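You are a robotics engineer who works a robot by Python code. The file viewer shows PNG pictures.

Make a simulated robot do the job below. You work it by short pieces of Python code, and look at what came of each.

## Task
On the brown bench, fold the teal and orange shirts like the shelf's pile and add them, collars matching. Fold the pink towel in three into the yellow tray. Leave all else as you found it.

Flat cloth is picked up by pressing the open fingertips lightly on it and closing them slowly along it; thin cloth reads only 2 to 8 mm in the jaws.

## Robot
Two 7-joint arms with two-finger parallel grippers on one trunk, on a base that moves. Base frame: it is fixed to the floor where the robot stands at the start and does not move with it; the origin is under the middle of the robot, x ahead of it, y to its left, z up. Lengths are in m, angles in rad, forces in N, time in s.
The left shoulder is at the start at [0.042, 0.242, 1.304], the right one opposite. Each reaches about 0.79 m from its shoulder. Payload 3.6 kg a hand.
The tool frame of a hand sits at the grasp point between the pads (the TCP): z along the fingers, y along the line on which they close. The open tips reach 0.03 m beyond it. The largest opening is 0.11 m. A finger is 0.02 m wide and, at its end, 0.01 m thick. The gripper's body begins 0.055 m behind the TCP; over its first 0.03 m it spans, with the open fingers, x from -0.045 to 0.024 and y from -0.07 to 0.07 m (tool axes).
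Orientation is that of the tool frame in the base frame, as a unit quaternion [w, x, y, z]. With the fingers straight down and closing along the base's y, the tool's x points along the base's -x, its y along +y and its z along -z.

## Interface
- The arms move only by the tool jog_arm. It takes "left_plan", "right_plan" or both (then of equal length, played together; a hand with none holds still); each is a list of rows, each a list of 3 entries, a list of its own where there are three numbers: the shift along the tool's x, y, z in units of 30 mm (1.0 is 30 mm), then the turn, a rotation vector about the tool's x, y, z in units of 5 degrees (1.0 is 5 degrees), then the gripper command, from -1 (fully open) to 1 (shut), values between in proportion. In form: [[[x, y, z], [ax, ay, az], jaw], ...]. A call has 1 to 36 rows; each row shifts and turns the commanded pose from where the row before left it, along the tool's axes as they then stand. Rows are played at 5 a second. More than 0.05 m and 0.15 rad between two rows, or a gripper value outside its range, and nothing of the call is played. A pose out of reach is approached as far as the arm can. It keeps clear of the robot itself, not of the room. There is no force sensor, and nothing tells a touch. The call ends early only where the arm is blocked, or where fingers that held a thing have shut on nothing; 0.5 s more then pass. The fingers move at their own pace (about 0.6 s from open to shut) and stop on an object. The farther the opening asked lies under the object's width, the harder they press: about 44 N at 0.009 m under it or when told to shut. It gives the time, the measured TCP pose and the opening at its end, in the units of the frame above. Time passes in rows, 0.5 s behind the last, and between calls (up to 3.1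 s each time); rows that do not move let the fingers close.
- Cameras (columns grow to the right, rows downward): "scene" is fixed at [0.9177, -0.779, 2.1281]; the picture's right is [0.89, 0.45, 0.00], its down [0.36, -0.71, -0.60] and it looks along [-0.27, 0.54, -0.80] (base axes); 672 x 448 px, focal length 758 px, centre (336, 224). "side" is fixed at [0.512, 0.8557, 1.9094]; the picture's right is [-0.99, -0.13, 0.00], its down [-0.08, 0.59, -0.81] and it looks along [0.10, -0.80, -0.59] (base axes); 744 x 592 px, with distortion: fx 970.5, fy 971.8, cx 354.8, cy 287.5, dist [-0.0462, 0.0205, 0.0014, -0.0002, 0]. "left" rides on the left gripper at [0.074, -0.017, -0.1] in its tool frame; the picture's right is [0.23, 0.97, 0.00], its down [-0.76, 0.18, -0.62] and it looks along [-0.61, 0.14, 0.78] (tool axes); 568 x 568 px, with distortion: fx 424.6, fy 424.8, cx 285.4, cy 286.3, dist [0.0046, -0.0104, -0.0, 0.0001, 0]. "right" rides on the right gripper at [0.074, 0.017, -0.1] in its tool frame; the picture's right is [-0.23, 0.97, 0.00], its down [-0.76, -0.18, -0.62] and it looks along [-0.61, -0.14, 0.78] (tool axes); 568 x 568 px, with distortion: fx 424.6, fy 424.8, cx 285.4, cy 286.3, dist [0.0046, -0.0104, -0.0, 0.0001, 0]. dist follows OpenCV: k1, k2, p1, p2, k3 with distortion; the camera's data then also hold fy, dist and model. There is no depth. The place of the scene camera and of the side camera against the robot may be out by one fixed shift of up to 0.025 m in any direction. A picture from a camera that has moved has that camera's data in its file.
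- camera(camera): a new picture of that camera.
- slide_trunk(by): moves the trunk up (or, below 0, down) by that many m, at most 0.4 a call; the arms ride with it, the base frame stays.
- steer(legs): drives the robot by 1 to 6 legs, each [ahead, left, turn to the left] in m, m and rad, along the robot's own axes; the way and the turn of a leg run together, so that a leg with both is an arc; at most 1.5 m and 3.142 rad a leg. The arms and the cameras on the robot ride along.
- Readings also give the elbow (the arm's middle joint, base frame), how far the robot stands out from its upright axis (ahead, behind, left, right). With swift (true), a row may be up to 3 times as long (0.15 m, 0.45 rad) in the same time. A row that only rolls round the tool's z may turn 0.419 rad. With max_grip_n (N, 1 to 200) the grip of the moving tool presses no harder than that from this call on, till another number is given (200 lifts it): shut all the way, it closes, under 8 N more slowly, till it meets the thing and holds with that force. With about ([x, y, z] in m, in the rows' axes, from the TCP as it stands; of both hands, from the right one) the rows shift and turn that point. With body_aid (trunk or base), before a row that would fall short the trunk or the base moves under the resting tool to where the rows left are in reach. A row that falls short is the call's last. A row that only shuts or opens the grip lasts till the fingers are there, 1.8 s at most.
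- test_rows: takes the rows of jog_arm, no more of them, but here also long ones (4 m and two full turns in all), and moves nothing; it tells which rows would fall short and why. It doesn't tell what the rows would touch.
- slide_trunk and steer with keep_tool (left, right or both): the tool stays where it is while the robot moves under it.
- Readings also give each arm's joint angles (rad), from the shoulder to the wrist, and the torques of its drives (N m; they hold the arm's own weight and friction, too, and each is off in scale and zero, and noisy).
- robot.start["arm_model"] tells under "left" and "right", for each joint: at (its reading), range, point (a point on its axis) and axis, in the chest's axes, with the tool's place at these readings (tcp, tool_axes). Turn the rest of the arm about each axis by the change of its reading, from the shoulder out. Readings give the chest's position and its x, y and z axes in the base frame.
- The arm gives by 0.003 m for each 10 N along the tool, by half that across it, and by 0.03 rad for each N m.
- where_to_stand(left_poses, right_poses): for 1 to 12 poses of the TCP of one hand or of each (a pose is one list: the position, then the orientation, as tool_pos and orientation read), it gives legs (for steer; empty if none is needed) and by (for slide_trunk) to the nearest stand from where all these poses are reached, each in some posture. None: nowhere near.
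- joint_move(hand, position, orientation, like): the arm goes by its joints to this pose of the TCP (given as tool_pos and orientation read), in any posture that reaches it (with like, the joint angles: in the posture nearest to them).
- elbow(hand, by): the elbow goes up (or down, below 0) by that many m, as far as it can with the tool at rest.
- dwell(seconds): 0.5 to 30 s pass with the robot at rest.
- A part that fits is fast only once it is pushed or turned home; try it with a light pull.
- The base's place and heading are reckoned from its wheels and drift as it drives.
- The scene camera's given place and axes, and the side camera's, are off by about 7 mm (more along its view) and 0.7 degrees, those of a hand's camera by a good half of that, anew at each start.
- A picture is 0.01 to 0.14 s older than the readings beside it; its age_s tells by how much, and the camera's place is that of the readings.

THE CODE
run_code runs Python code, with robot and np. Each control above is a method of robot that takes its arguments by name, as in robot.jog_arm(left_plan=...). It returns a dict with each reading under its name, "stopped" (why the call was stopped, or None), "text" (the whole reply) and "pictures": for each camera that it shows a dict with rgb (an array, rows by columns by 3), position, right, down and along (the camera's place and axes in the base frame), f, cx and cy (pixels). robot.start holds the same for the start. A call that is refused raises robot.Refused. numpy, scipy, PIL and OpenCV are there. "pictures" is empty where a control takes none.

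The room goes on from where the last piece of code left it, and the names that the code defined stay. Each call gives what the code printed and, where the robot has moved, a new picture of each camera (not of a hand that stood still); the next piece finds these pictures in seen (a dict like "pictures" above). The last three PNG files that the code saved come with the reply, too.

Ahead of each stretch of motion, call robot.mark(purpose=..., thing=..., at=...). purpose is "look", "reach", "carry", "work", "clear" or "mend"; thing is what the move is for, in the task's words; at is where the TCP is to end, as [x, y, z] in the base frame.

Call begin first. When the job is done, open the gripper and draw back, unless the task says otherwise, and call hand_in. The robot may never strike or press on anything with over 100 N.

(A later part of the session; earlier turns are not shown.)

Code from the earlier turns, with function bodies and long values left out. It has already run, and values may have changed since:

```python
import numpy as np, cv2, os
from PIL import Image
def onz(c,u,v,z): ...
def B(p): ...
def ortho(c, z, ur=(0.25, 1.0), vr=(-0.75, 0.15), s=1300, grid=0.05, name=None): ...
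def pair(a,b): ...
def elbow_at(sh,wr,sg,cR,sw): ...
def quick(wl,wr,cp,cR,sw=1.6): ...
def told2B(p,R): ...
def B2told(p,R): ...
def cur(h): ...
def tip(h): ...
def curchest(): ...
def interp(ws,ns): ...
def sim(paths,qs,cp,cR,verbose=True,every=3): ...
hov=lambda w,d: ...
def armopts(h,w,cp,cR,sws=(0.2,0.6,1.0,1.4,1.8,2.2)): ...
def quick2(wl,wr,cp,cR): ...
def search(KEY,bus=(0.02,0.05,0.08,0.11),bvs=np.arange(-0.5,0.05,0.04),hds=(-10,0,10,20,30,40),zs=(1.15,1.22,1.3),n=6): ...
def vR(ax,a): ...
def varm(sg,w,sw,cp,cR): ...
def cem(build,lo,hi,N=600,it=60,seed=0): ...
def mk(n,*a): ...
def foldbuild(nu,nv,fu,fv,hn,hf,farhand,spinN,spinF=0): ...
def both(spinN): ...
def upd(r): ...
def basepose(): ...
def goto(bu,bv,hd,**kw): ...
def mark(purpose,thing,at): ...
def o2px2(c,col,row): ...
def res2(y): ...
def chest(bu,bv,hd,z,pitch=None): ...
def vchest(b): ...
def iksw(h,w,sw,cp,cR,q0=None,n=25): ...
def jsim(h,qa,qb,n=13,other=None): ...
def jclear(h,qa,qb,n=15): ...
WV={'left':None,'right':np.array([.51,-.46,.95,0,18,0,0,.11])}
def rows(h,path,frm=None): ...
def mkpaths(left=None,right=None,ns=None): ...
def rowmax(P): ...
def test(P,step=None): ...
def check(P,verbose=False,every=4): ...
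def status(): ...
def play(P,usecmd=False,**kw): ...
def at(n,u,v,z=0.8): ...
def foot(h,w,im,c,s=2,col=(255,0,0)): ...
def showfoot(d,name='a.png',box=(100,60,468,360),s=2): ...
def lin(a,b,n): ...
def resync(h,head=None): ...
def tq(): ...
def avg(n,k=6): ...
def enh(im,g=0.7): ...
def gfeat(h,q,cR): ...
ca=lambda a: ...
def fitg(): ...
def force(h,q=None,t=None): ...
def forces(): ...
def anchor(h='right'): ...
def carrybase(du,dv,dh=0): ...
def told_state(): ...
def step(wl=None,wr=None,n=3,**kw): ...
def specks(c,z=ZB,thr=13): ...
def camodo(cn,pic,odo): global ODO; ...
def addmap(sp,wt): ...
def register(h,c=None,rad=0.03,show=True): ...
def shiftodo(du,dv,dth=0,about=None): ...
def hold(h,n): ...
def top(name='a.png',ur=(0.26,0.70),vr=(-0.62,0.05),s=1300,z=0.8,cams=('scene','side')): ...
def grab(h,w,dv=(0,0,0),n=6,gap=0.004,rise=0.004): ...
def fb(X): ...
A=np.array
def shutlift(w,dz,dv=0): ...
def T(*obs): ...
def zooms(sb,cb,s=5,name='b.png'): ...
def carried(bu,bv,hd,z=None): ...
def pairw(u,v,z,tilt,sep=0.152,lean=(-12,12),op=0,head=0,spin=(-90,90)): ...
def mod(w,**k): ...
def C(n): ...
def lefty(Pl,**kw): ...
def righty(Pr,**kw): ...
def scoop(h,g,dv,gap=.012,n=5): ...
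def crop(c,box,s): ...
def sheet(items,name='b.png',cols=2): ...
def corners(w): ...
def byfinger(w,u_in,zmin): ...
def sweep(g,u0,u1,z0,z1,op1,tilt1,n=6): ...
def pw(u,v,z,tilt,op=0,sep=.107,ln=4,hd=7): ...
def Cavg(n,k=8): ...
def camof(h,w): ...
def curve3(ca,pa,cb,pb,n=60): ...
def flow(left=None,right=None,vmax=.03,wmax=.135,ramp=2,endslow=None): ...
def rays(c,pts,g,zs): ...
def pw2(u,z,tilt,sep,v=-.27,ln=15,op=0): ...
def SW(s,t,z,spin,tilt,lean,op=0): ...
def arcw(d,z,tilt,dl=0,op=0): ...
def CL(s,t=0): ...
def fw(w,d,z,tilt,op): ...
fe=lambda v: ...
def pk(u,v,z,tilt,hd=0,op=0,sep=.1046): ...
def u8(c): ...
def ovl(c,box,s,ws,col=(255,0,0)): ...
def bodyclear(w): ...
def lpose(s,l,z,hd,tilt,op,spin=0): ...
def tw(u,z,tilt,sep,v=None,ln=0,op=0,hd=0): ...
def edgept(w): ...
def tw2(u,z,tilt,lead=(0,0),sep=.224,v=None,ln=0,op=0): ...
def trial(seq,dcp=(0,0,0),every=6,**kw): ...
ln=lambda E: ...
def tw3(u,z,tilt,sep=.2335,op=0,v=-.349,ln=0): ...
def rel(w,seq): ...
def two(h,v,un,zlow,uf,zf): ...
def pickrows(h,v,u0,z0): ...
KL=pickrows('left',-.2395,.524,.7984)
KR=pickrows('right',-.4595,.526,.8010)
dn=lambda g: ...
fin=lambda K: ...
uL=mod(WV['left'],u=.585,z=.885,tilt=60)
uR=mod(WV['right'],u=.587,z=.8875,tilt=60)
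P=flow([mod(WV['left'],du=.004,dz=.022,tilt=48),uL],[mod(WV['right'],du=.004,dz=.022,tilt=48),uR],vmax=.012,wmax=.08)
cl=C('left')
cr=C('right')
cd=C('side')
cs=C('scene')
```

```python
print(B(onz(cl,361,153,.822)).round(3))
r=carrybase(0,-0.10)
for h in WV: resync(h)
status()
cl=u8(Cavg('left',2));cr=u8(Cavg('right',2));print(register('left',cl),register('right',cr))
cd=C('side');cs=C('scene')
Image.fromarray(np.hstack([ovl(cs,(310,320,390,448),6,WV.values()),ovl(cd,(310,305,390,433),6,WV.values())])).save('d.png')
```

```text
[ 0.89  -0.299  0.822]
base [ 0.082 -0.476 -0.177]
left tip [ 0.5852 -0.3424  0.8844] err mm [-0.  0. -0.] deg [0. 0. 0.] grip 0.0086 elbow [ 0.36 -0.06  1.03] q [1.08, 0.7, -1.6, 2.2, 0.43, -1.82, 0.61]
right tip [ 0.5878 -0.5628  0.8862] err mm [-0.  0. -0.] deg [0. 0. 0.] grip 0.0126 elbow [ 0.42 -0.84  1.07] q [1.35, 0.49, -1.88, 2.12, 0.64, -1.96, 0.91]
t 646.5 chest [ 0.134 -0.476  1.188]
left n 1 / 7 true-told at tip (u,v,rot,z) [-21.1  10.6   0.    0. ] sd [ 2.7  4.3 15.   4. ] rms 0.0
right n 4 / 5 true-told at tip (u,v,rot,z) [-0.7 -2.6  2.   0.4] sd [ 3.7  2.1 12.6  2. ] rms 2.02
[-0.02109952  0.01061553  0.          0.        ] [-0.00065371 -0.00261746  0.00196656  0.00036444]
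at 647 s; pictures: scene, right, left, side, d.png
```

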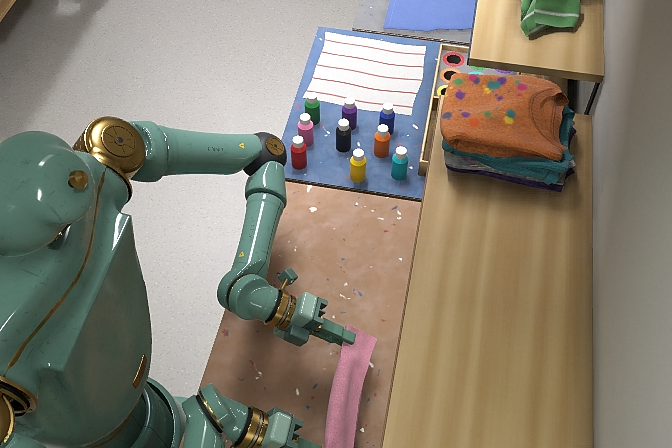

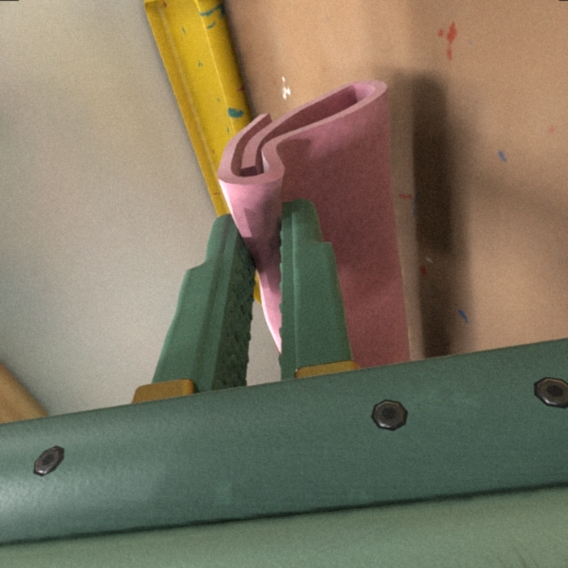

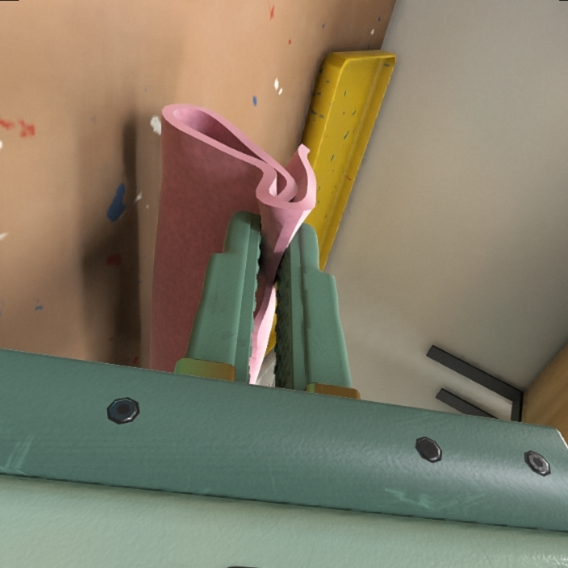

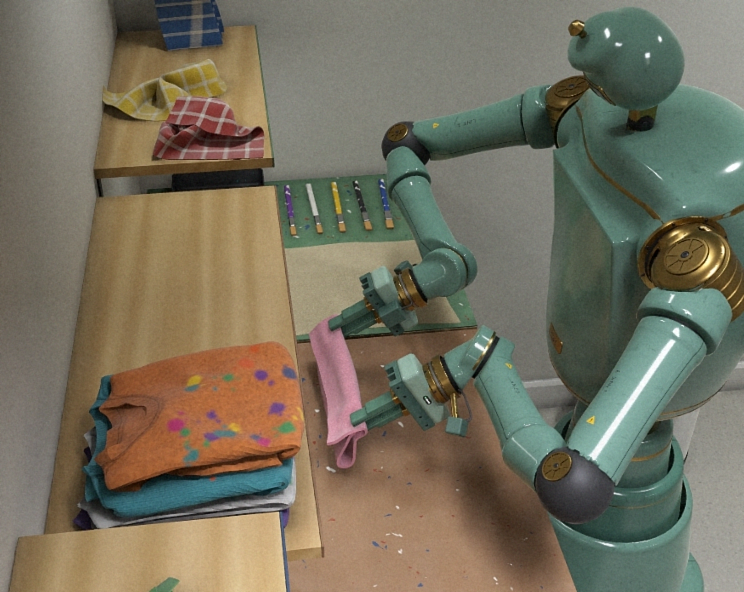

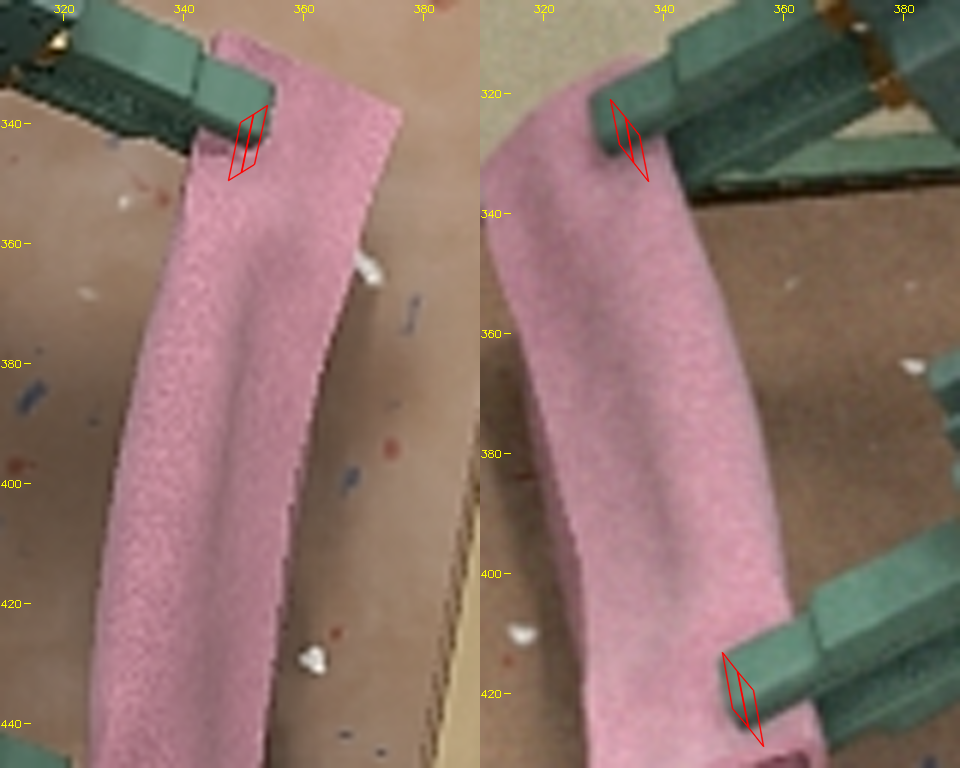

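```python
print('fold L',T((cl,167,105),(cd,346,468)),'flap L',T((cl,305,145),(cd,329,448)),T((cl,305,145),(cs,377,338)))
for nm,c,pts in (('L',cl,[(396,57),(329,53),(338,57),(323,270)]),('R',cr,[(146,3)])):
    for pt in pts: print(nm,pt,[B(onz(c,*pt,z)).round(3).tolist() for z in(.812,.817,.822)])
VY=-0.465
def ty(u,z,tilt,op=0,v=None):
    v=VY if v is None else v
    return A([u,v+.110,z,-90,tilt,0,0,op]),A([u+.001,v-.110,z+.002,90,tilt,0,0,op])
seq=[ty(.68,.905,62,v=-.458),ty(.79,.912,64),ty(.875,.895,64),ty(.875,.865,60),ty(.852,.84,53),ty(.838,.826,48)]
P=flow([a[0] for a in seq],[a[1] for a in seq],vmax=.02);check(P,True,3);test(P)
print('bracket',[B(onz(cl,430,350,z)).round(3) for z in(.9,.95,1.0)])
```

```text
fold L (array([ 0.6  , -0.316,  0.818]), [0.0028, 0.0028]) flap L (array([ 0.625, -0.316,  0.868]), [0.0055, 0.0055]) (array([ 0.628, -0.318,  0.872]), [0.0026, 0.0026])
L (396, 57) [[0.934, -0.317, 0.812], [0.915, -0.315, 0.817], [0.897, -0.312, 0.822]]
L (329, 53) [[0.767, -0.307, 0.812], [0.755, -0.305, 0.817], [0.743, -0.303, 0.822]]
L (338, 57) [[0.785, -0.31, 0.812], [0.772, -0.308, 0.817], [0.76, -0.307, 0.822]]
L (323, 270) [[0.934, -0.584, 0.812], [0.916, -0.571, 0.817], [0.898, -0.558, 0.822]]
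R (146, 3) [[0.924, -0.626, 0.812], [0.905, -0.626, 0.817], [0.885, -0.627, 0.822]]
0  l q[ 1.1  0.7 -1.6  2.2  0.4 -1.8  0.6] e0.000 el[ 0.36 -0.06  1.03] d0.33 r q[ 1.4  0.5 -1.9  2.1  0.6 -1.9  0.9] e0.000 el[ 0.42 -0.84  1.08] d0.35
3  l q[ 1.2  0.7 -1.6  2.   0.5 -1.7  0.5] e0.000 el[ 0.38 -0.07  1.05] d0.36 r q[ 1.5  0.5 -1.9  2.   0.6 -1.7  0.8] e0.000 el[ 0.43 -0.84  1.1 ] d0.38
6  l q[ 1.3  0.6 -1.6  1.8  0.5 -1.5  0.4] e0.000 el[ 0.4  -0.09  1.06] d0.41 r q[ 1.5  0.5 -1.9  1.8  0.6 -1.5  0.7] e0.000 el[ 0.44 -0.83  1.12] d0.42
9  l q[ 1.3  0.5 -1.6  1.6  0.4 -1.3  0.4] e0.000 el[ 0.42 -0.11  1.08] d0.46 r q[ 1.6  0.4 -1.9  1.6  0.5 -1.3  0.6] e0.000 el[ 0.45 -0.81  1.13] d0.47
12  l q[ 1.4  0.4 -1.6  1.3  0.4 -1.1  0.3] e0.000 el[ 0.44 -0.15  1.09] d0.51 r q[ 1.6  0.3 -1.9  1.2  0.5 -1.   0.5] e0.000 el[ 0.45 -0.78  1.13] d0.52
15  l q[ 1.4  0.2 -1.7  0.9  0.4 -0.8  0.1] e0.000 el[ 0.45 -0.2   1.09] d0.57 r q[ 1.5  0.1 -2.   0.8  0.5 -0.7  0.3] e0.000 el[ 0.46 -0.72  1.11] d0.58
18  l q[ 1.4  0.2 -1.7  0.8  0.7 -0.7 -0.1] e0.000 el[ 0.45 -0.21  1.08] d0.58 r q[ 1.5  0.1 -2.   0.7  0.8 -0.7  0.1] e0.000 el[ 0.45 -0.71  1.1 ] d0.58
20  l q[ 1.4  0.2 -1.7  0.8  0.8 -0.8 -0.2] e0.000 el[ 0.45 -0.21  1.08] d0.58 r q[ 1.5  0.1 -2.   0.7  1.  -0.7 -0.1] e0.000 el[ 0.45 -0.71  1.1 ] d0.58
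close: {('right', 'shelf'): (0.044, 14), ('left', 'tray'): (0.035, 17), ('right', 'tray'): (0.037, 17), ('left', 'bench'): (0.042, 20), ('right', 'bench'): (0.044, 20)}
test (step 1): every row is in reach {'left': (np.float64(0.02), np.float64(0.075)), 'right': (np.float64(0.02), np.float64(0.075))}
bracket [array([0.037, 0.066, 0.9  ]), array([ 0.573, -0.343,  0.95 ]), array([ 1.108, -0.752,  1.   ])]
at 647 s; pictures: scene, side
```

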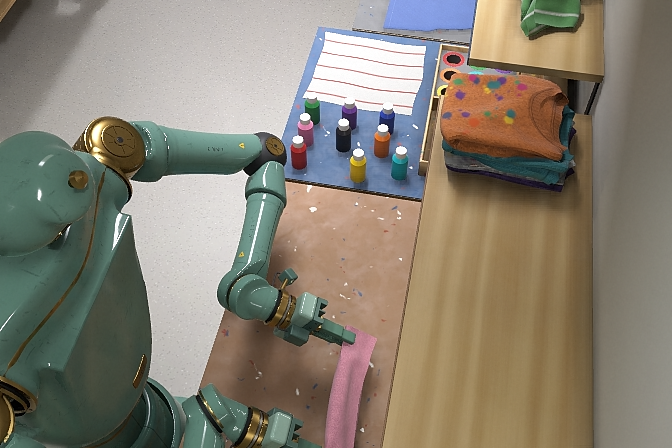

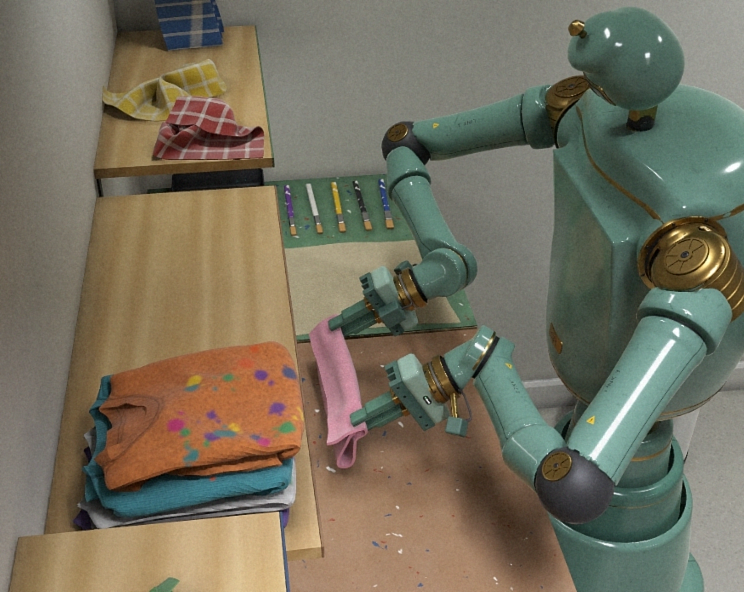

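```python
cl0,cr0=cl,cr
seq=[ty(.67,.902,62,v=-.458),ty(.775,.908,62)]
P=flow([a[0] for a in seq],[a[1] for a in seq],vmax=.02,endslow=3)
mark('carry','pink towel',[.838,VY,.826])
r=play(P,usecmd=False)
cl=u8(Cavg('left',2));cr=u8(Cavg('right',2))
sheet([(cl,(100,0,500,380),2),(cr,(60,0,460,380),2),(cl0,(280,20,440,140),4),(cr0,(120,0,280,120),4)],'d.png')
```

```text
left tip [ 0.7742 -0.3551  0.9084] err mm [-0.8  0.   0.4] deg [-0.2  0.  -0.1] grip 0.0086 elbow [ 0.42 -0.12  1.08] q [1.33, 0.47, -1.58, 1.52, 0.46, -1.24, 0.29]
right tip [ 0.7757 -0.5743  0.9101] err mm [-0.3  0.7  0.2] deg [-0.2  0.2  0.1] grip 0.0122 elbow [ 0.45 -0.8   1.13] q [1.56, 0.37, -1.91, 1.48, 0.57, -1.21, 0.53]
t 650.1 chest [ 0.134 -0.475  1.189]
at 650 s; pictures: scene, right, left, side, d.png
```

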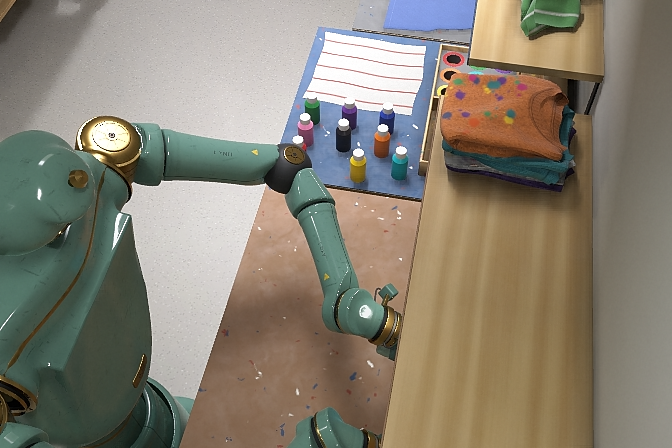

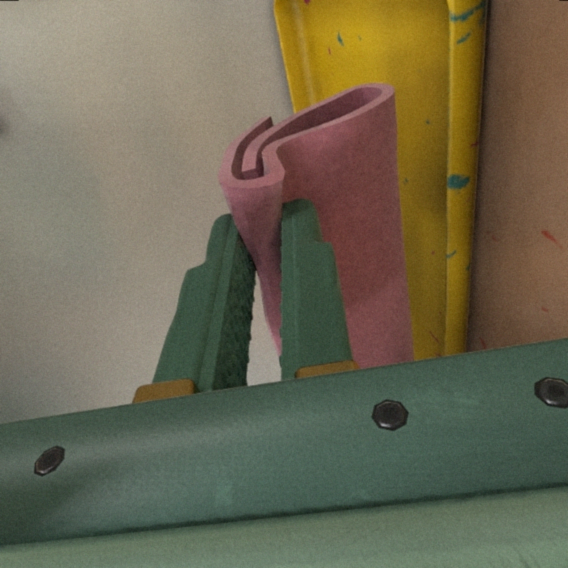

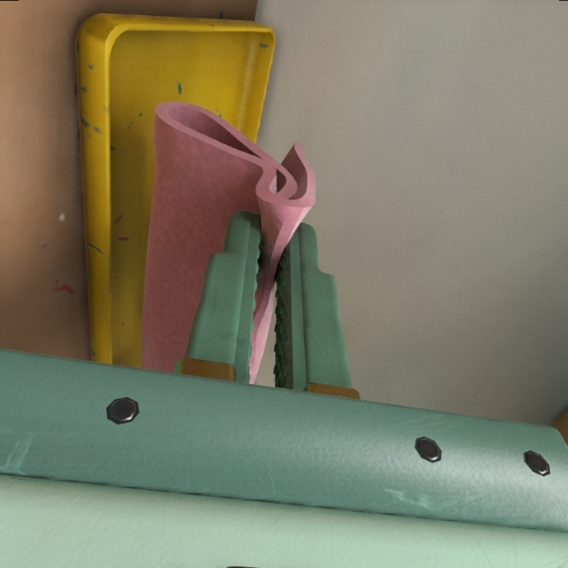

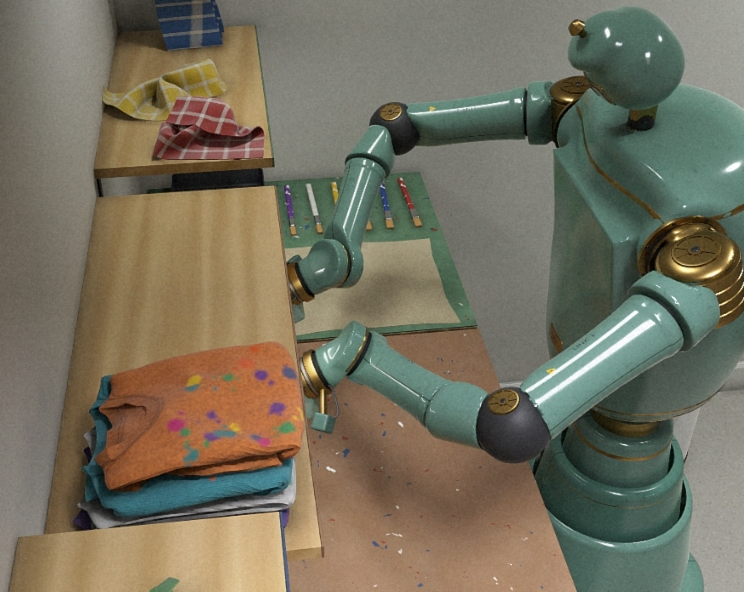

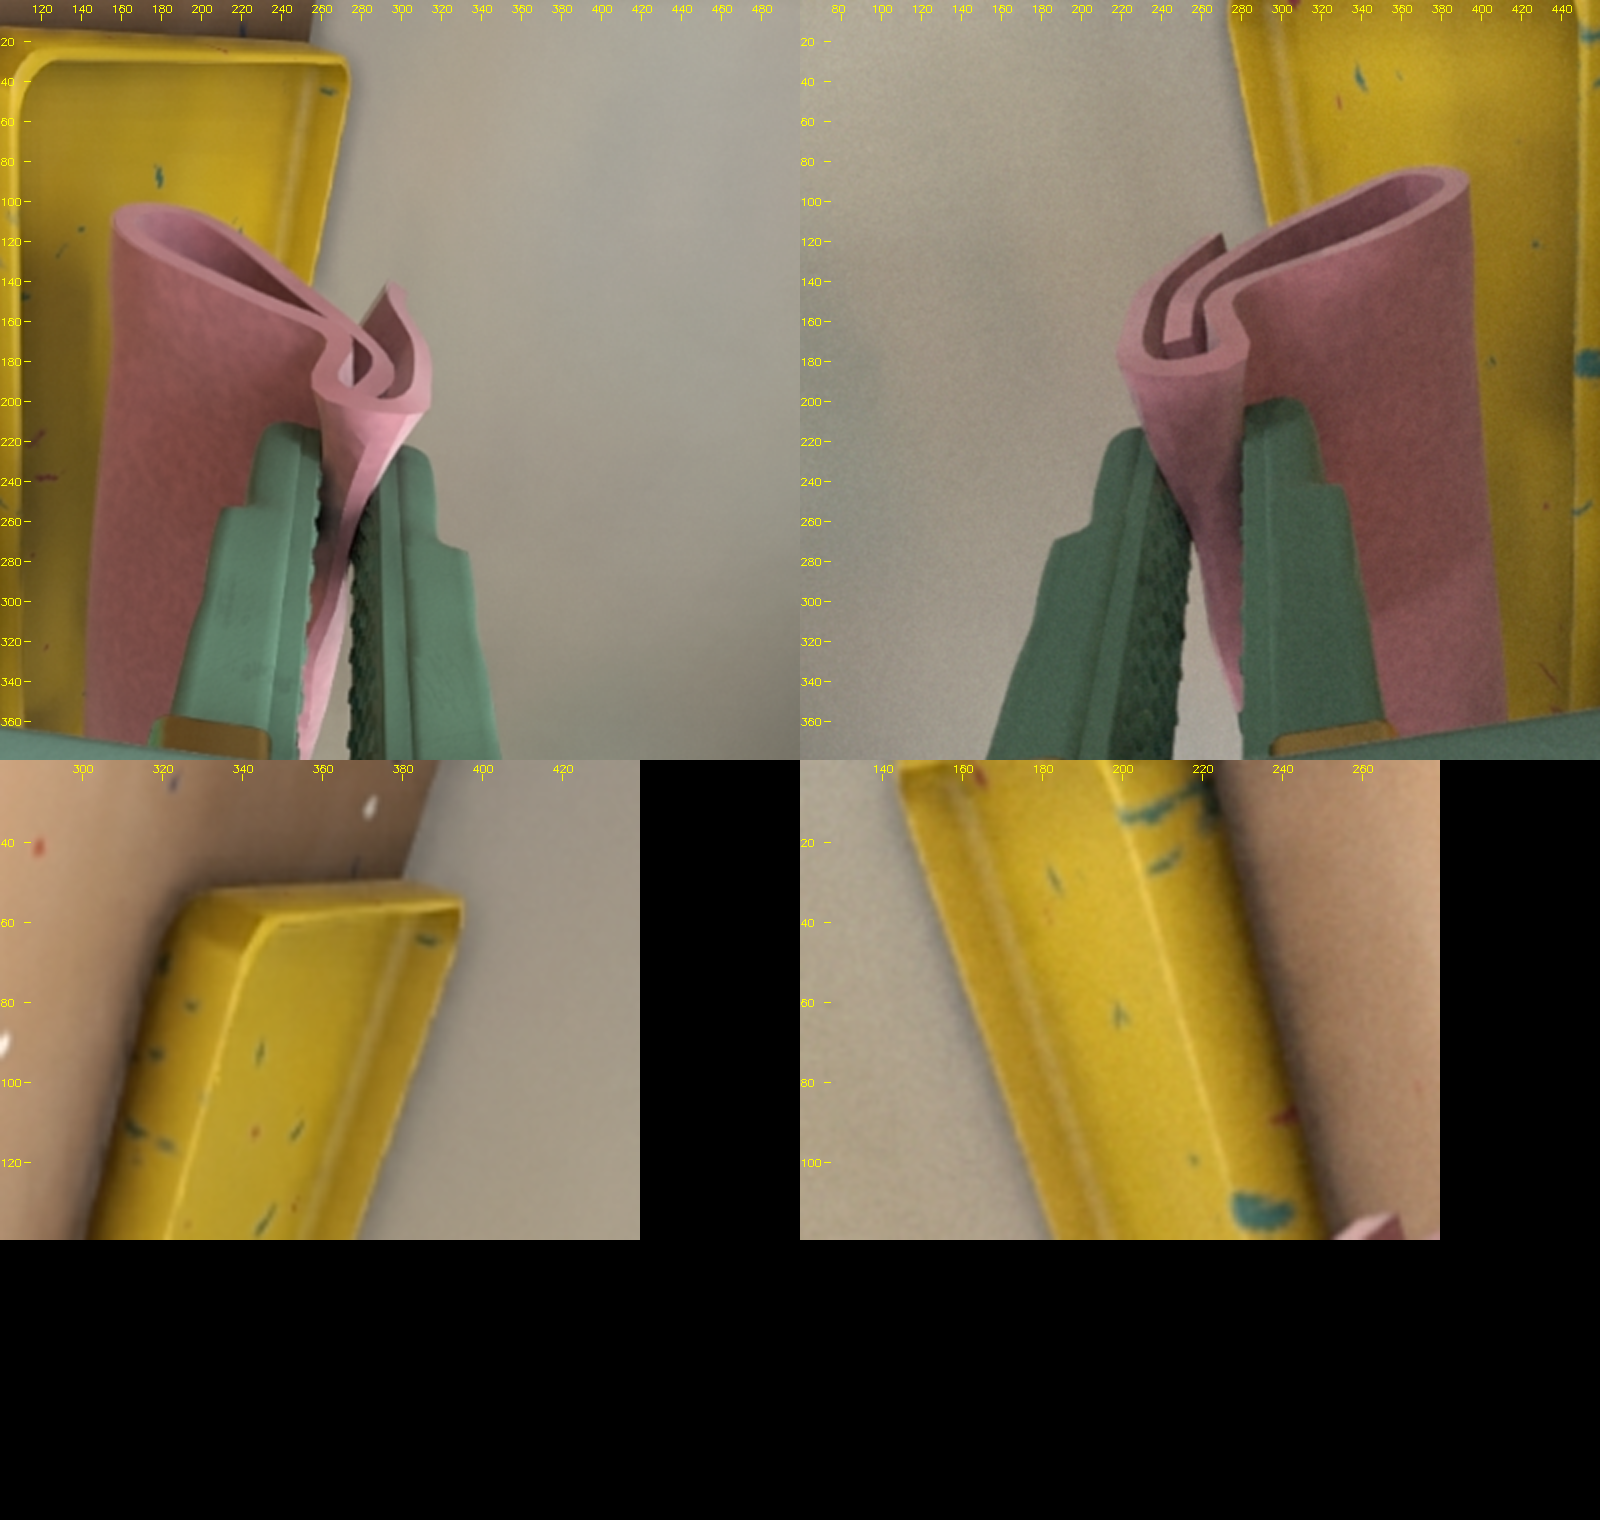

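```python
print('rim far-left',T((cl,272,30),(cl0,395,56)))
print('rim near-left',T((cl,114,34),(cl0,345,61)))
print('floor speck L',T((cl,179,88),(cl0,344.5,93)),T((cl,140,114),(cl0,334,110)))
print('wall speck',T((cl,263,45),(cl0,386,64.5)))
print('rim speck R',T((cr,447,176),(cr0,227.5,108)),T((cr,449,19),(cr0,199,14)))
print('floor speck R',T((cr,339,39),(cr0,183,29)),T((cr,427,121.5),(cr0,217.5,99)))
for z in(.814,.817):
    print(z,'L rim',[B(onz(cl,*p,z)).round(3).tolist() for p in[(108,80),(110,300),(200,30),(264,100)]])
    print(z,'R rim',[B(onz(cr,*p,z)).round(3).tolist() for p in[(448,20),(445,340),(274,20),(293,100)]],B(onz(cr0,146,2,z)).round(3))
print('floor far edge',B(onz(cl,246,80,.801)).round(3),B(onz(cr,305,60,.803)).round(3))
```

```text
rim far-left (array([ 0.926, -0.314,  0.813]), [0.001, 0.001])
rim near-left (array([ 0.794, -0.313,  0.814]), [0.0003, 0.0003])
floor speck L (array([ 0.858, -0.347,  0.798]), [0.0008, 0.0008]) (array([ 0.818, -0.352,  0.807]), [0.0014, 0.0014])
wall speck (array([ 0.931, -0.325,  0.805]), [0.0007, 0.0007])
rim speck R (array([ 0.785, -0.553,  0.817]), [0.0007, 0.0007]) (array([ 0.785, -0.615,  0.816]), [0.0004, 0.0004])
floor speck R (array([ 0.885, -0.601,  0.799]), [0.0006, 0.0006]) (array([ 0.806, -0.564,  0.812]), [0.0073, 0.0073])
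0.814 L rim [[0.791, -0.331, 0.814], [0.788, -0.451, 0.814], [0.85, -0.313, 0.814], [0.93, -0.356, 0.814]]
0.814 R rim [[0.788, -0.613, 0.814], [0.789, -0.439, 0.814], [0.932, -0.614, 0.814], [0.929, -0.566, 0.814]] [ 0.915 -0.627  0.814]
0.817 L rim [[0.788, -0.329, 0.817], [0.785, -0.448, 0.817], [0.846, -0.312, 0.817], [0.924, -0.355, 0.817]]
0.817 R rim [[0.785, -0.614, 0.817], [0.786, -0.443, 0.817], [0.925, -0.615, 0.817], [0.922, -0.568, 0.817]] [ 0.903 -0.627  0.817]
floor far edge [ 0.924 -0.347  0.801] [ 0.922 -0.589  0.803]
at 650 s; pictures: none, as the robot has not moved
```

```python
VY=-0.471
seq=[ty(.84,.900,63),ty(.880,.878,63),ty(.876,.858,60),ty(.859,.836,53),ty(.844,.8205,46)]
P=flow([a[0] for a in seq],[a[1] for a in seq],vmax=.014,wmax=.08,endslow=3);print(len(P['left']));check(P,True,3)
r=play(P,usecmd=True)
cl=C('left');cr=C('right')
sheet([(cl,(100,0,500,380),2),(cr,(60,0,460,380),2)],'d.png')
```

```text
16
0  l q[ 1.3  0.5 -1.6  1.5  0.5 -1.2  0.3] e0.000 el[ 0.43 -0.12  1.08] d0.48 r q[ 1.6  0.4 -1.9  1.5  0.6 -1.2  0.5] e0.000 el[ 0.45 -0.8   1.13] d0.49
3  l q[ 1.4  0.4 -1.6  1.3  0.4 -1.1  0.2] e0.000 el[ 0.44 -0.15  1.08] d0.51 r q[ 1.6  0.3 -1.9  1.3  0.5 -1.   0.5] e0.000 el[ 0.45 -0.78  1.13] d0.52
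6  l q[ 1.4  0.3 -1.6  1.   0.4 -0.9  0.2] e0.000 el[ 0.45 -0.18  1.08] d0.55 r q[ 1.5  0.2 -1.9  1.   0.5 -0.8  0.4] e0.000 el[ 0.46 -0.75  1.12] d0.56
9  l q[ 1.4  0.1 -1.7  0.7  0.4 -0.7  0.1] e0.000 el[ 0.45 -0.23  1.08] d0.59 r q[ 1.5  0.  -2.   0.6  0.5 -0.6  0.2] e0.000 el[ 0.45 -0.7   1.1 ] d0.59
12  l q[ 1.4  0.1 -1.7  0.7  0.7 -0.7 -0.2] e0.000 el[ 0.45 -0.23  1.07] d0.59 r q[ 1.5  0.  -2.   0.6  0.9 -0.6 -0. ] e0.000 el[ 0.45 -0.7   1.09] d0.59
15  l q[ 1.4  0.1 -1.6  0.7  0.9 -0.8 -0.3] e0.000 el[ 0.45 -0.23  1.07] d0.59 r q[ 1.5  0.  -2.   0.6  1.1 -0.7 -0.2] e0.000 el[ 0.45 -0.7   1.09] d0.59
close: {('right', 'shelf'): (0.049, 7), ('left', 'tray'): (0.031, 11), ('right', 'tray'): (0.032, 11), ('left', 'bench'): (0.041, 15), ('right', 'bench'): (0.043, 15)}
left tip [ 0.8436 -0.3609  0.8203] err mm [-0.4  0.1 -0.2] deg [-0.1 -0.1  0. ] grip 0.0086 elbow [ 0.45 -0.23  1.08] q [1.37, 0.1, -1.66, 0.67, 0.9, -0.76, -0.29]
right tip [ 0.8445 -0.58    0.8222] err mm [-0.5  0.9 -0.2] deg [0.1 0.1 0.2] grip 0.0112 elbow [ 0.45 -0.7   1.09] q [1.45, 0.05, -1.92, 0.62, 1.07, -0.69, -0.24]
t 654.1 chest [ 0.134 -0.475  1.188]
at 654 s; pictures: scene, right, left, side, d.png
```

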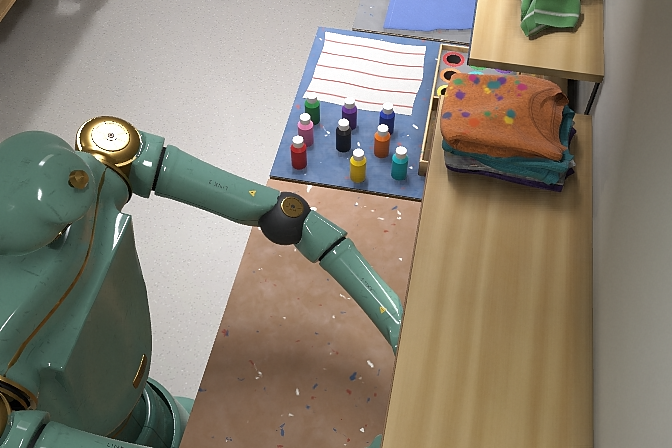

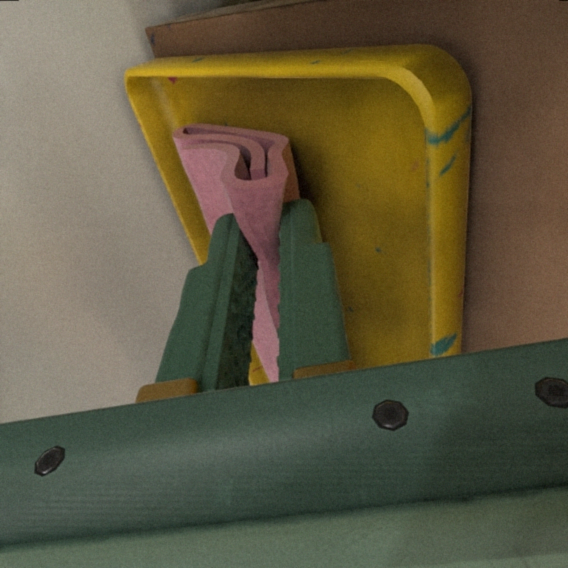

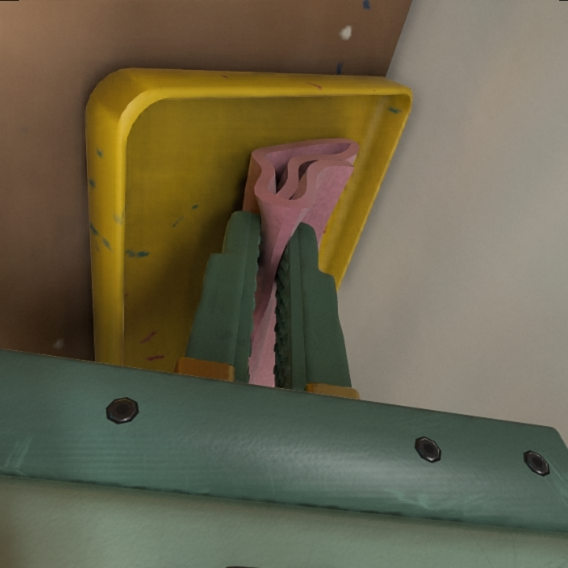

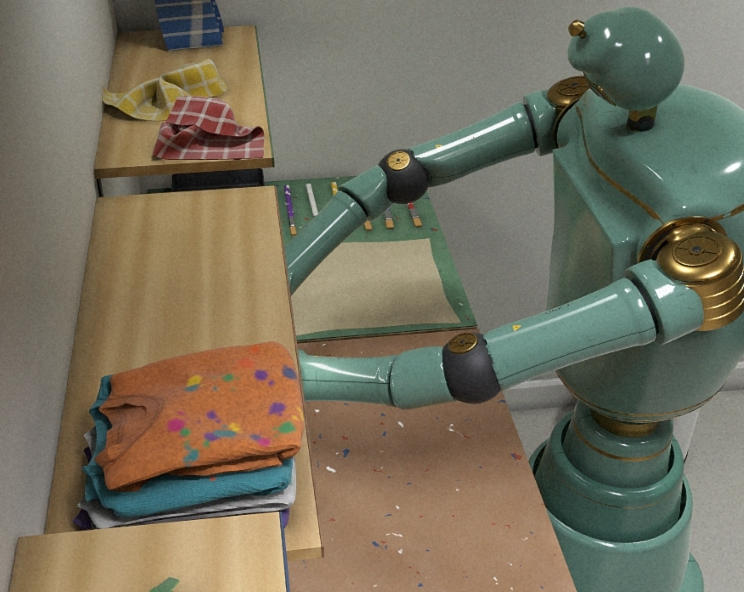

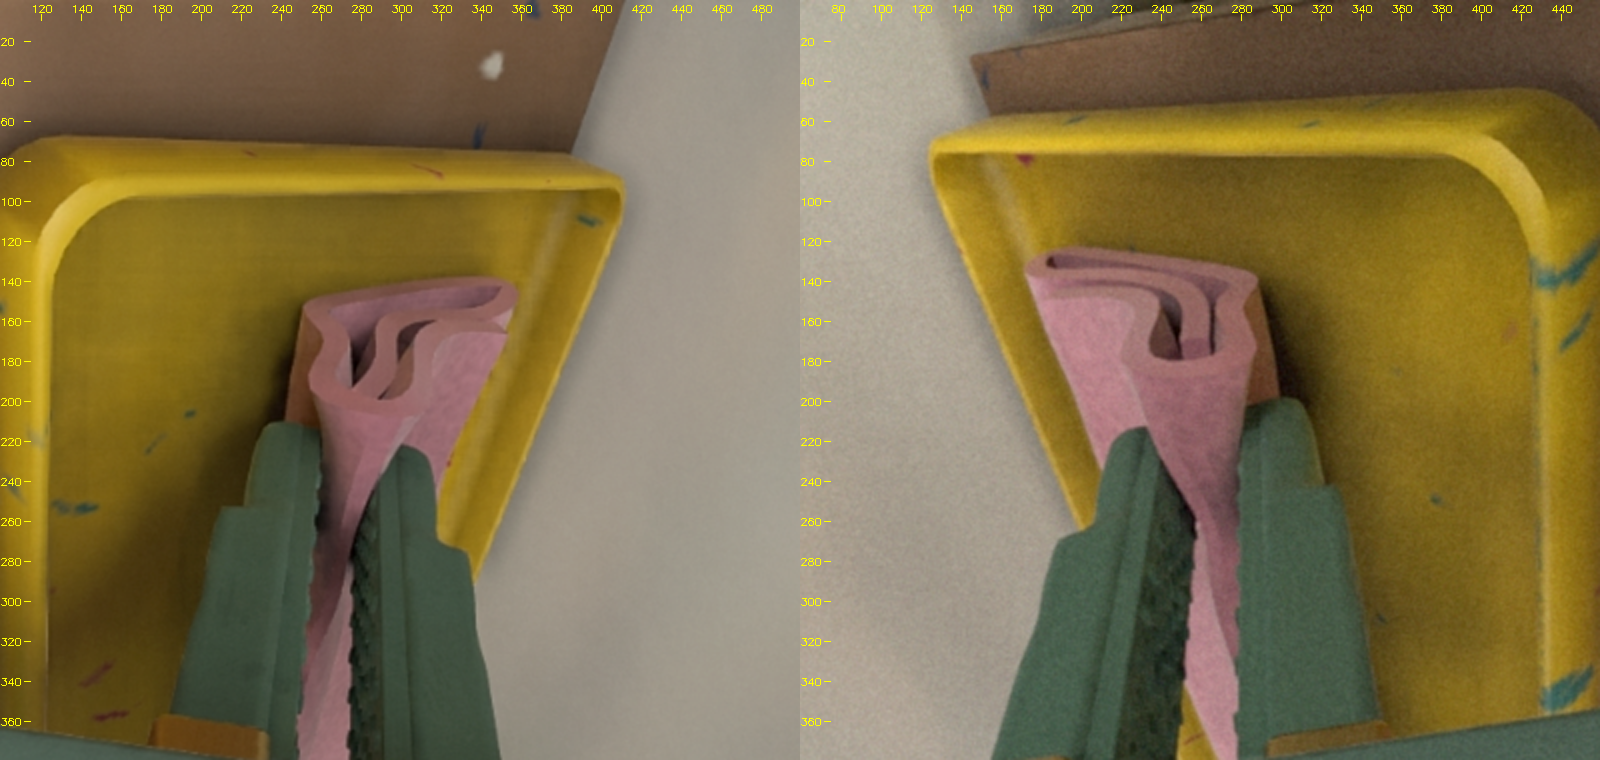

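```python
def tr(u,zl,op,t):
    a,b=ty(u,.82,t,op);return byfinger(a,u,zl),byfinger(b,u+.001,zl+.002)
rl=[tr(.8375,.8097,0,45),tr(.835,.8087,.017,44),tr(.832,.8085,.024,43.5),tr(.828,.8088,.030,43),tr(.823,.8105,.035,43),tr(.817,.815,.039,43)]
sv={h:WV[h].copy() for h in WV};WV['left']=rl[-1][0].copy();WV['right']=rl[-1][1].copy()
seq=[tr(.803,.832,.042,44),ty(.775,.895,48,.045)]
Pb=flow([a[0] for a in seq],[a[1] for a in seq],vmax=.016,ramp=1);WV.update(sv)
P={h:np.vstack([[a[i] for a in rl],Pb[h]]) for i,h in enumerate(('left','right'))}
print(len(P['left']));check(P,True,3)
mark('clear','pink towel',[.775,VY,.895])
r=play(P,usecmd=True)
cl=u8(Cavg('left',2));cr=u8(Cavg('right',2))
sheet([(cl,(60,0,460,380),2),(cr,(100,0,500,380),2)],'d.png')
```

```text
13
0  l q[ 1.4  0.1 -1.7  0.7  0.9 -0.8 -0.3] e0.000 el[ 0.45 -0.23  1.07] d0.58 r q[ 1.4  0.1 -1.9  0.7  1.1 -0.7 -0.2] e0.000 el[ 0.45 -0.71  1.09] d0.59
3  l q[ 1.4  0.1 -1.6  0.7  1.  -0.8 -0.4] e0.000 el[ 0.45 -0.23  1.08] d0.59 r q[ 1.5  0.1 -1.9  0.6  1.2 -0.7 -0.3] e0.000 el[ 0.45 -0.71  1.1 ] d0.59
6  l q[ 1.4  0.2 -1.6  0.9  1.  -0.9 -0.2] e0.000 el[ 0.45 -0.2   1.09] d0.57 r q[ 1.5  0.1 -1.9  0.8  1.1 -0.8 -0.2] e0.000 el[ 0.46 -0.73  1.11] d0.57
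9  l q[ 1.4  0.3 -1.6  1.2  0.9 -1.1 -0. ] e0.000 el[ 0.45 -0.16  1.1 ] d0.53 r q[ 1.6  0.3 -1.9  1.2  1.  -1.   0.1] e0.000 el[ 0.46 -0.77  1.14] d0.53
12  l q[ 1.5  0.4 -1.6  1.4  0.9 -1.2  0.1] e0.000 el[ 0.44 -0.14  1.11] d0.50 r q[ 1.6  0.3 -1.9  1.4  0.9 -1.1  0.3] e0.000 el[ 0.45 -0.8   1.15] d0.50
close: {('left', 'bench'): (0.038, 0), ('left', 'tray'): (0.042, 0), ('right', 'bench'): (0.04, 0), ('right', 'tray'): (0.042, 0), ('right', 'shelf'): (0.032, 10), ('left', 'shelf'): (0.034, 10)}
left tip [ 0.7747 -0.3603  0.8954] err mm [-0.2  0.6  0.5] deg [-0.1  0.3  0.1] grip 0.0446 elbow [ 0.44 -0.14  1.11] q [1.46, 0.41, -1.63, 1.41, 0.86, -1.22, 0.11]
right tip [ 0.7763 -0.5803  0.8966] err mm [ 0.4  0.7 -0.4] deg [-0.2  0.2  0.2] grip 0.0436 elbow [ 0.45 -0.8   1.16] q [1.65, 0.34, -1.94, 1.38, 0.94, -1.08, 0.26]
t 657.1 chest [ 0.134 -0.474  1.189]
at 657 s; pictures: scene, right, left, side, d.png
```

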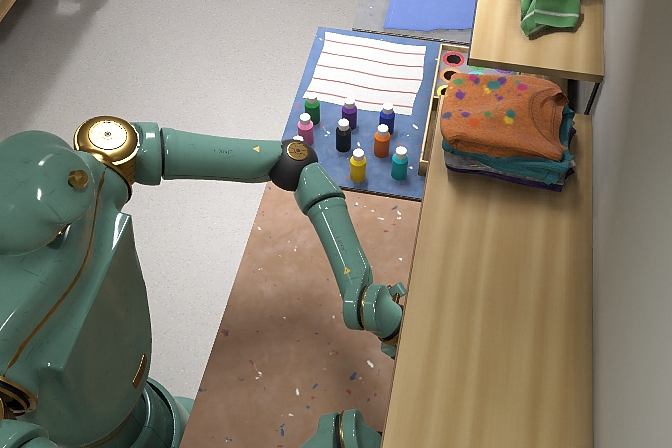

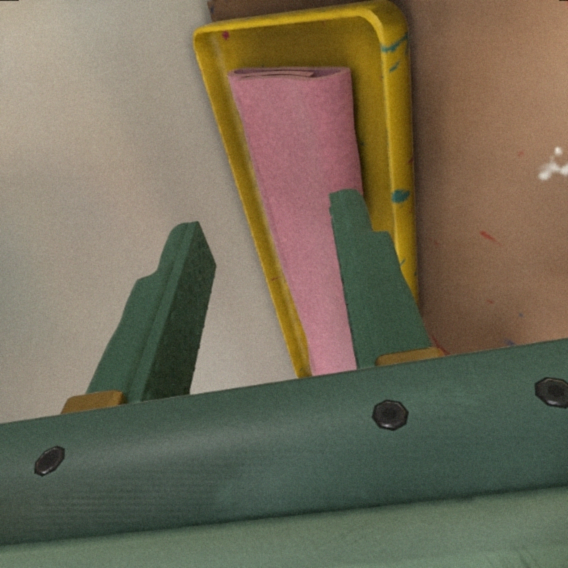

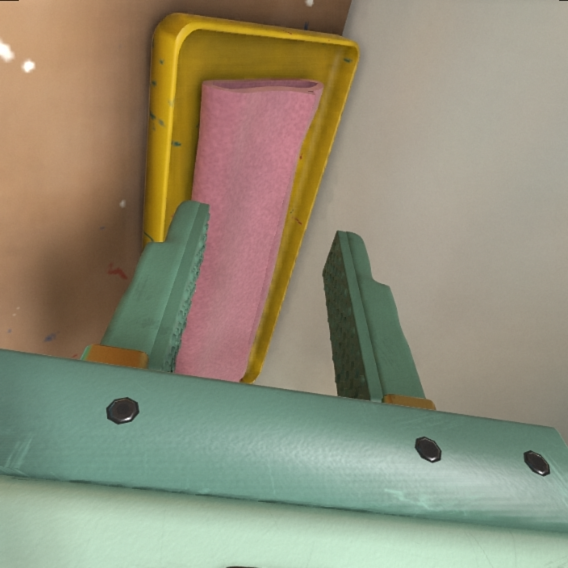

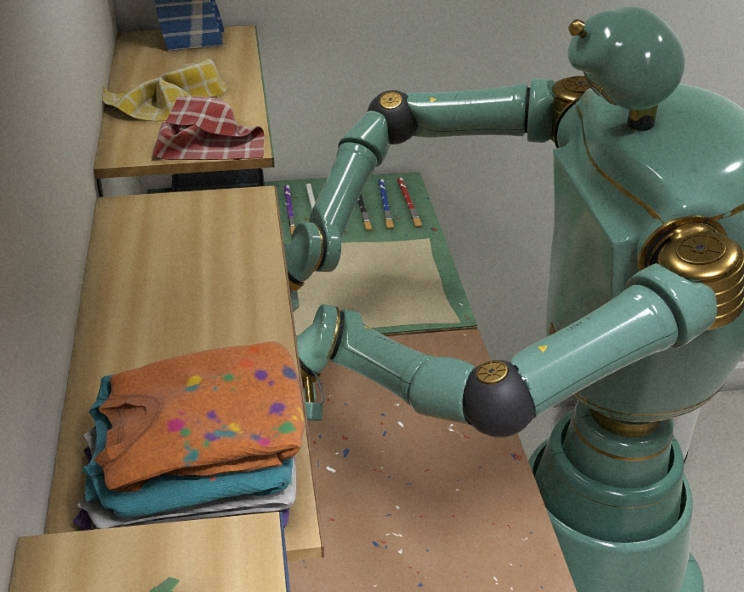

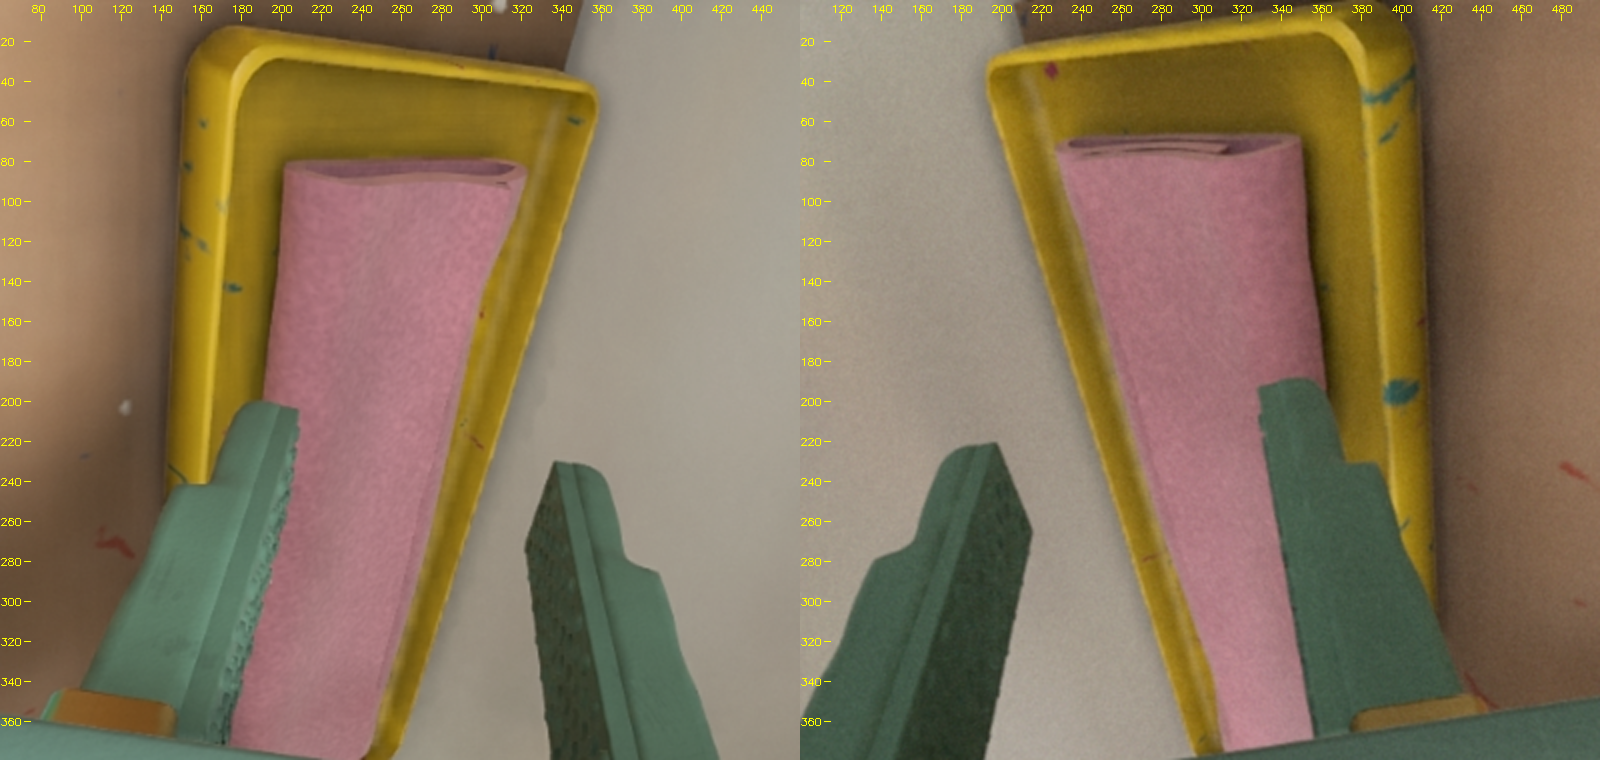

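```python
for nm,c,pts in (('L',cl,{'nose':(202,84,.809),'far':(323,85,.809),'top edge':(314,92,.821)}),('R',cr,{'nose':(350,70,.811),'far':(227,73,.811),'top edge':(240,78,.823),'inner edge':(313,74,.812)})):
    print(nm,{k:B(onz(c,*p)).round(3).tolist() for k,p in pts.items()})
a=ortho(dict(cl,rgb=enh(cl['rgb'],.8)),.815,ur=(.76,.96),vr=(-.66,-.29),s=3000);b=ortho(dict(cr,rgb=enh(cr['rgb'],.8)),.817,ur=(.76,.96),vr=(-.66,-.29),s=3000)
Image.fromarray(np.vstack([a,b])).save('d.png')
sheet([(cl,(190,60,340,120),6),(cr,(215,45,365,105),6)],'e.png',1)
```

```text
L {'nose': [0.81, -0.335, 0.809], 'far': [0.906, -0.337, 0.809], 'top edge': [0.882, -0.337, 0.821]}
R {'nose': [0.807, -0.605, 0.811], 'far': [0.904, -0.604, 0.811], 'top edge': [0.875, -0.605, 0.823], 'inner edge': [0.83, -0.604, 0.812]}
at 657 s; pictures: d.png, e.png
```

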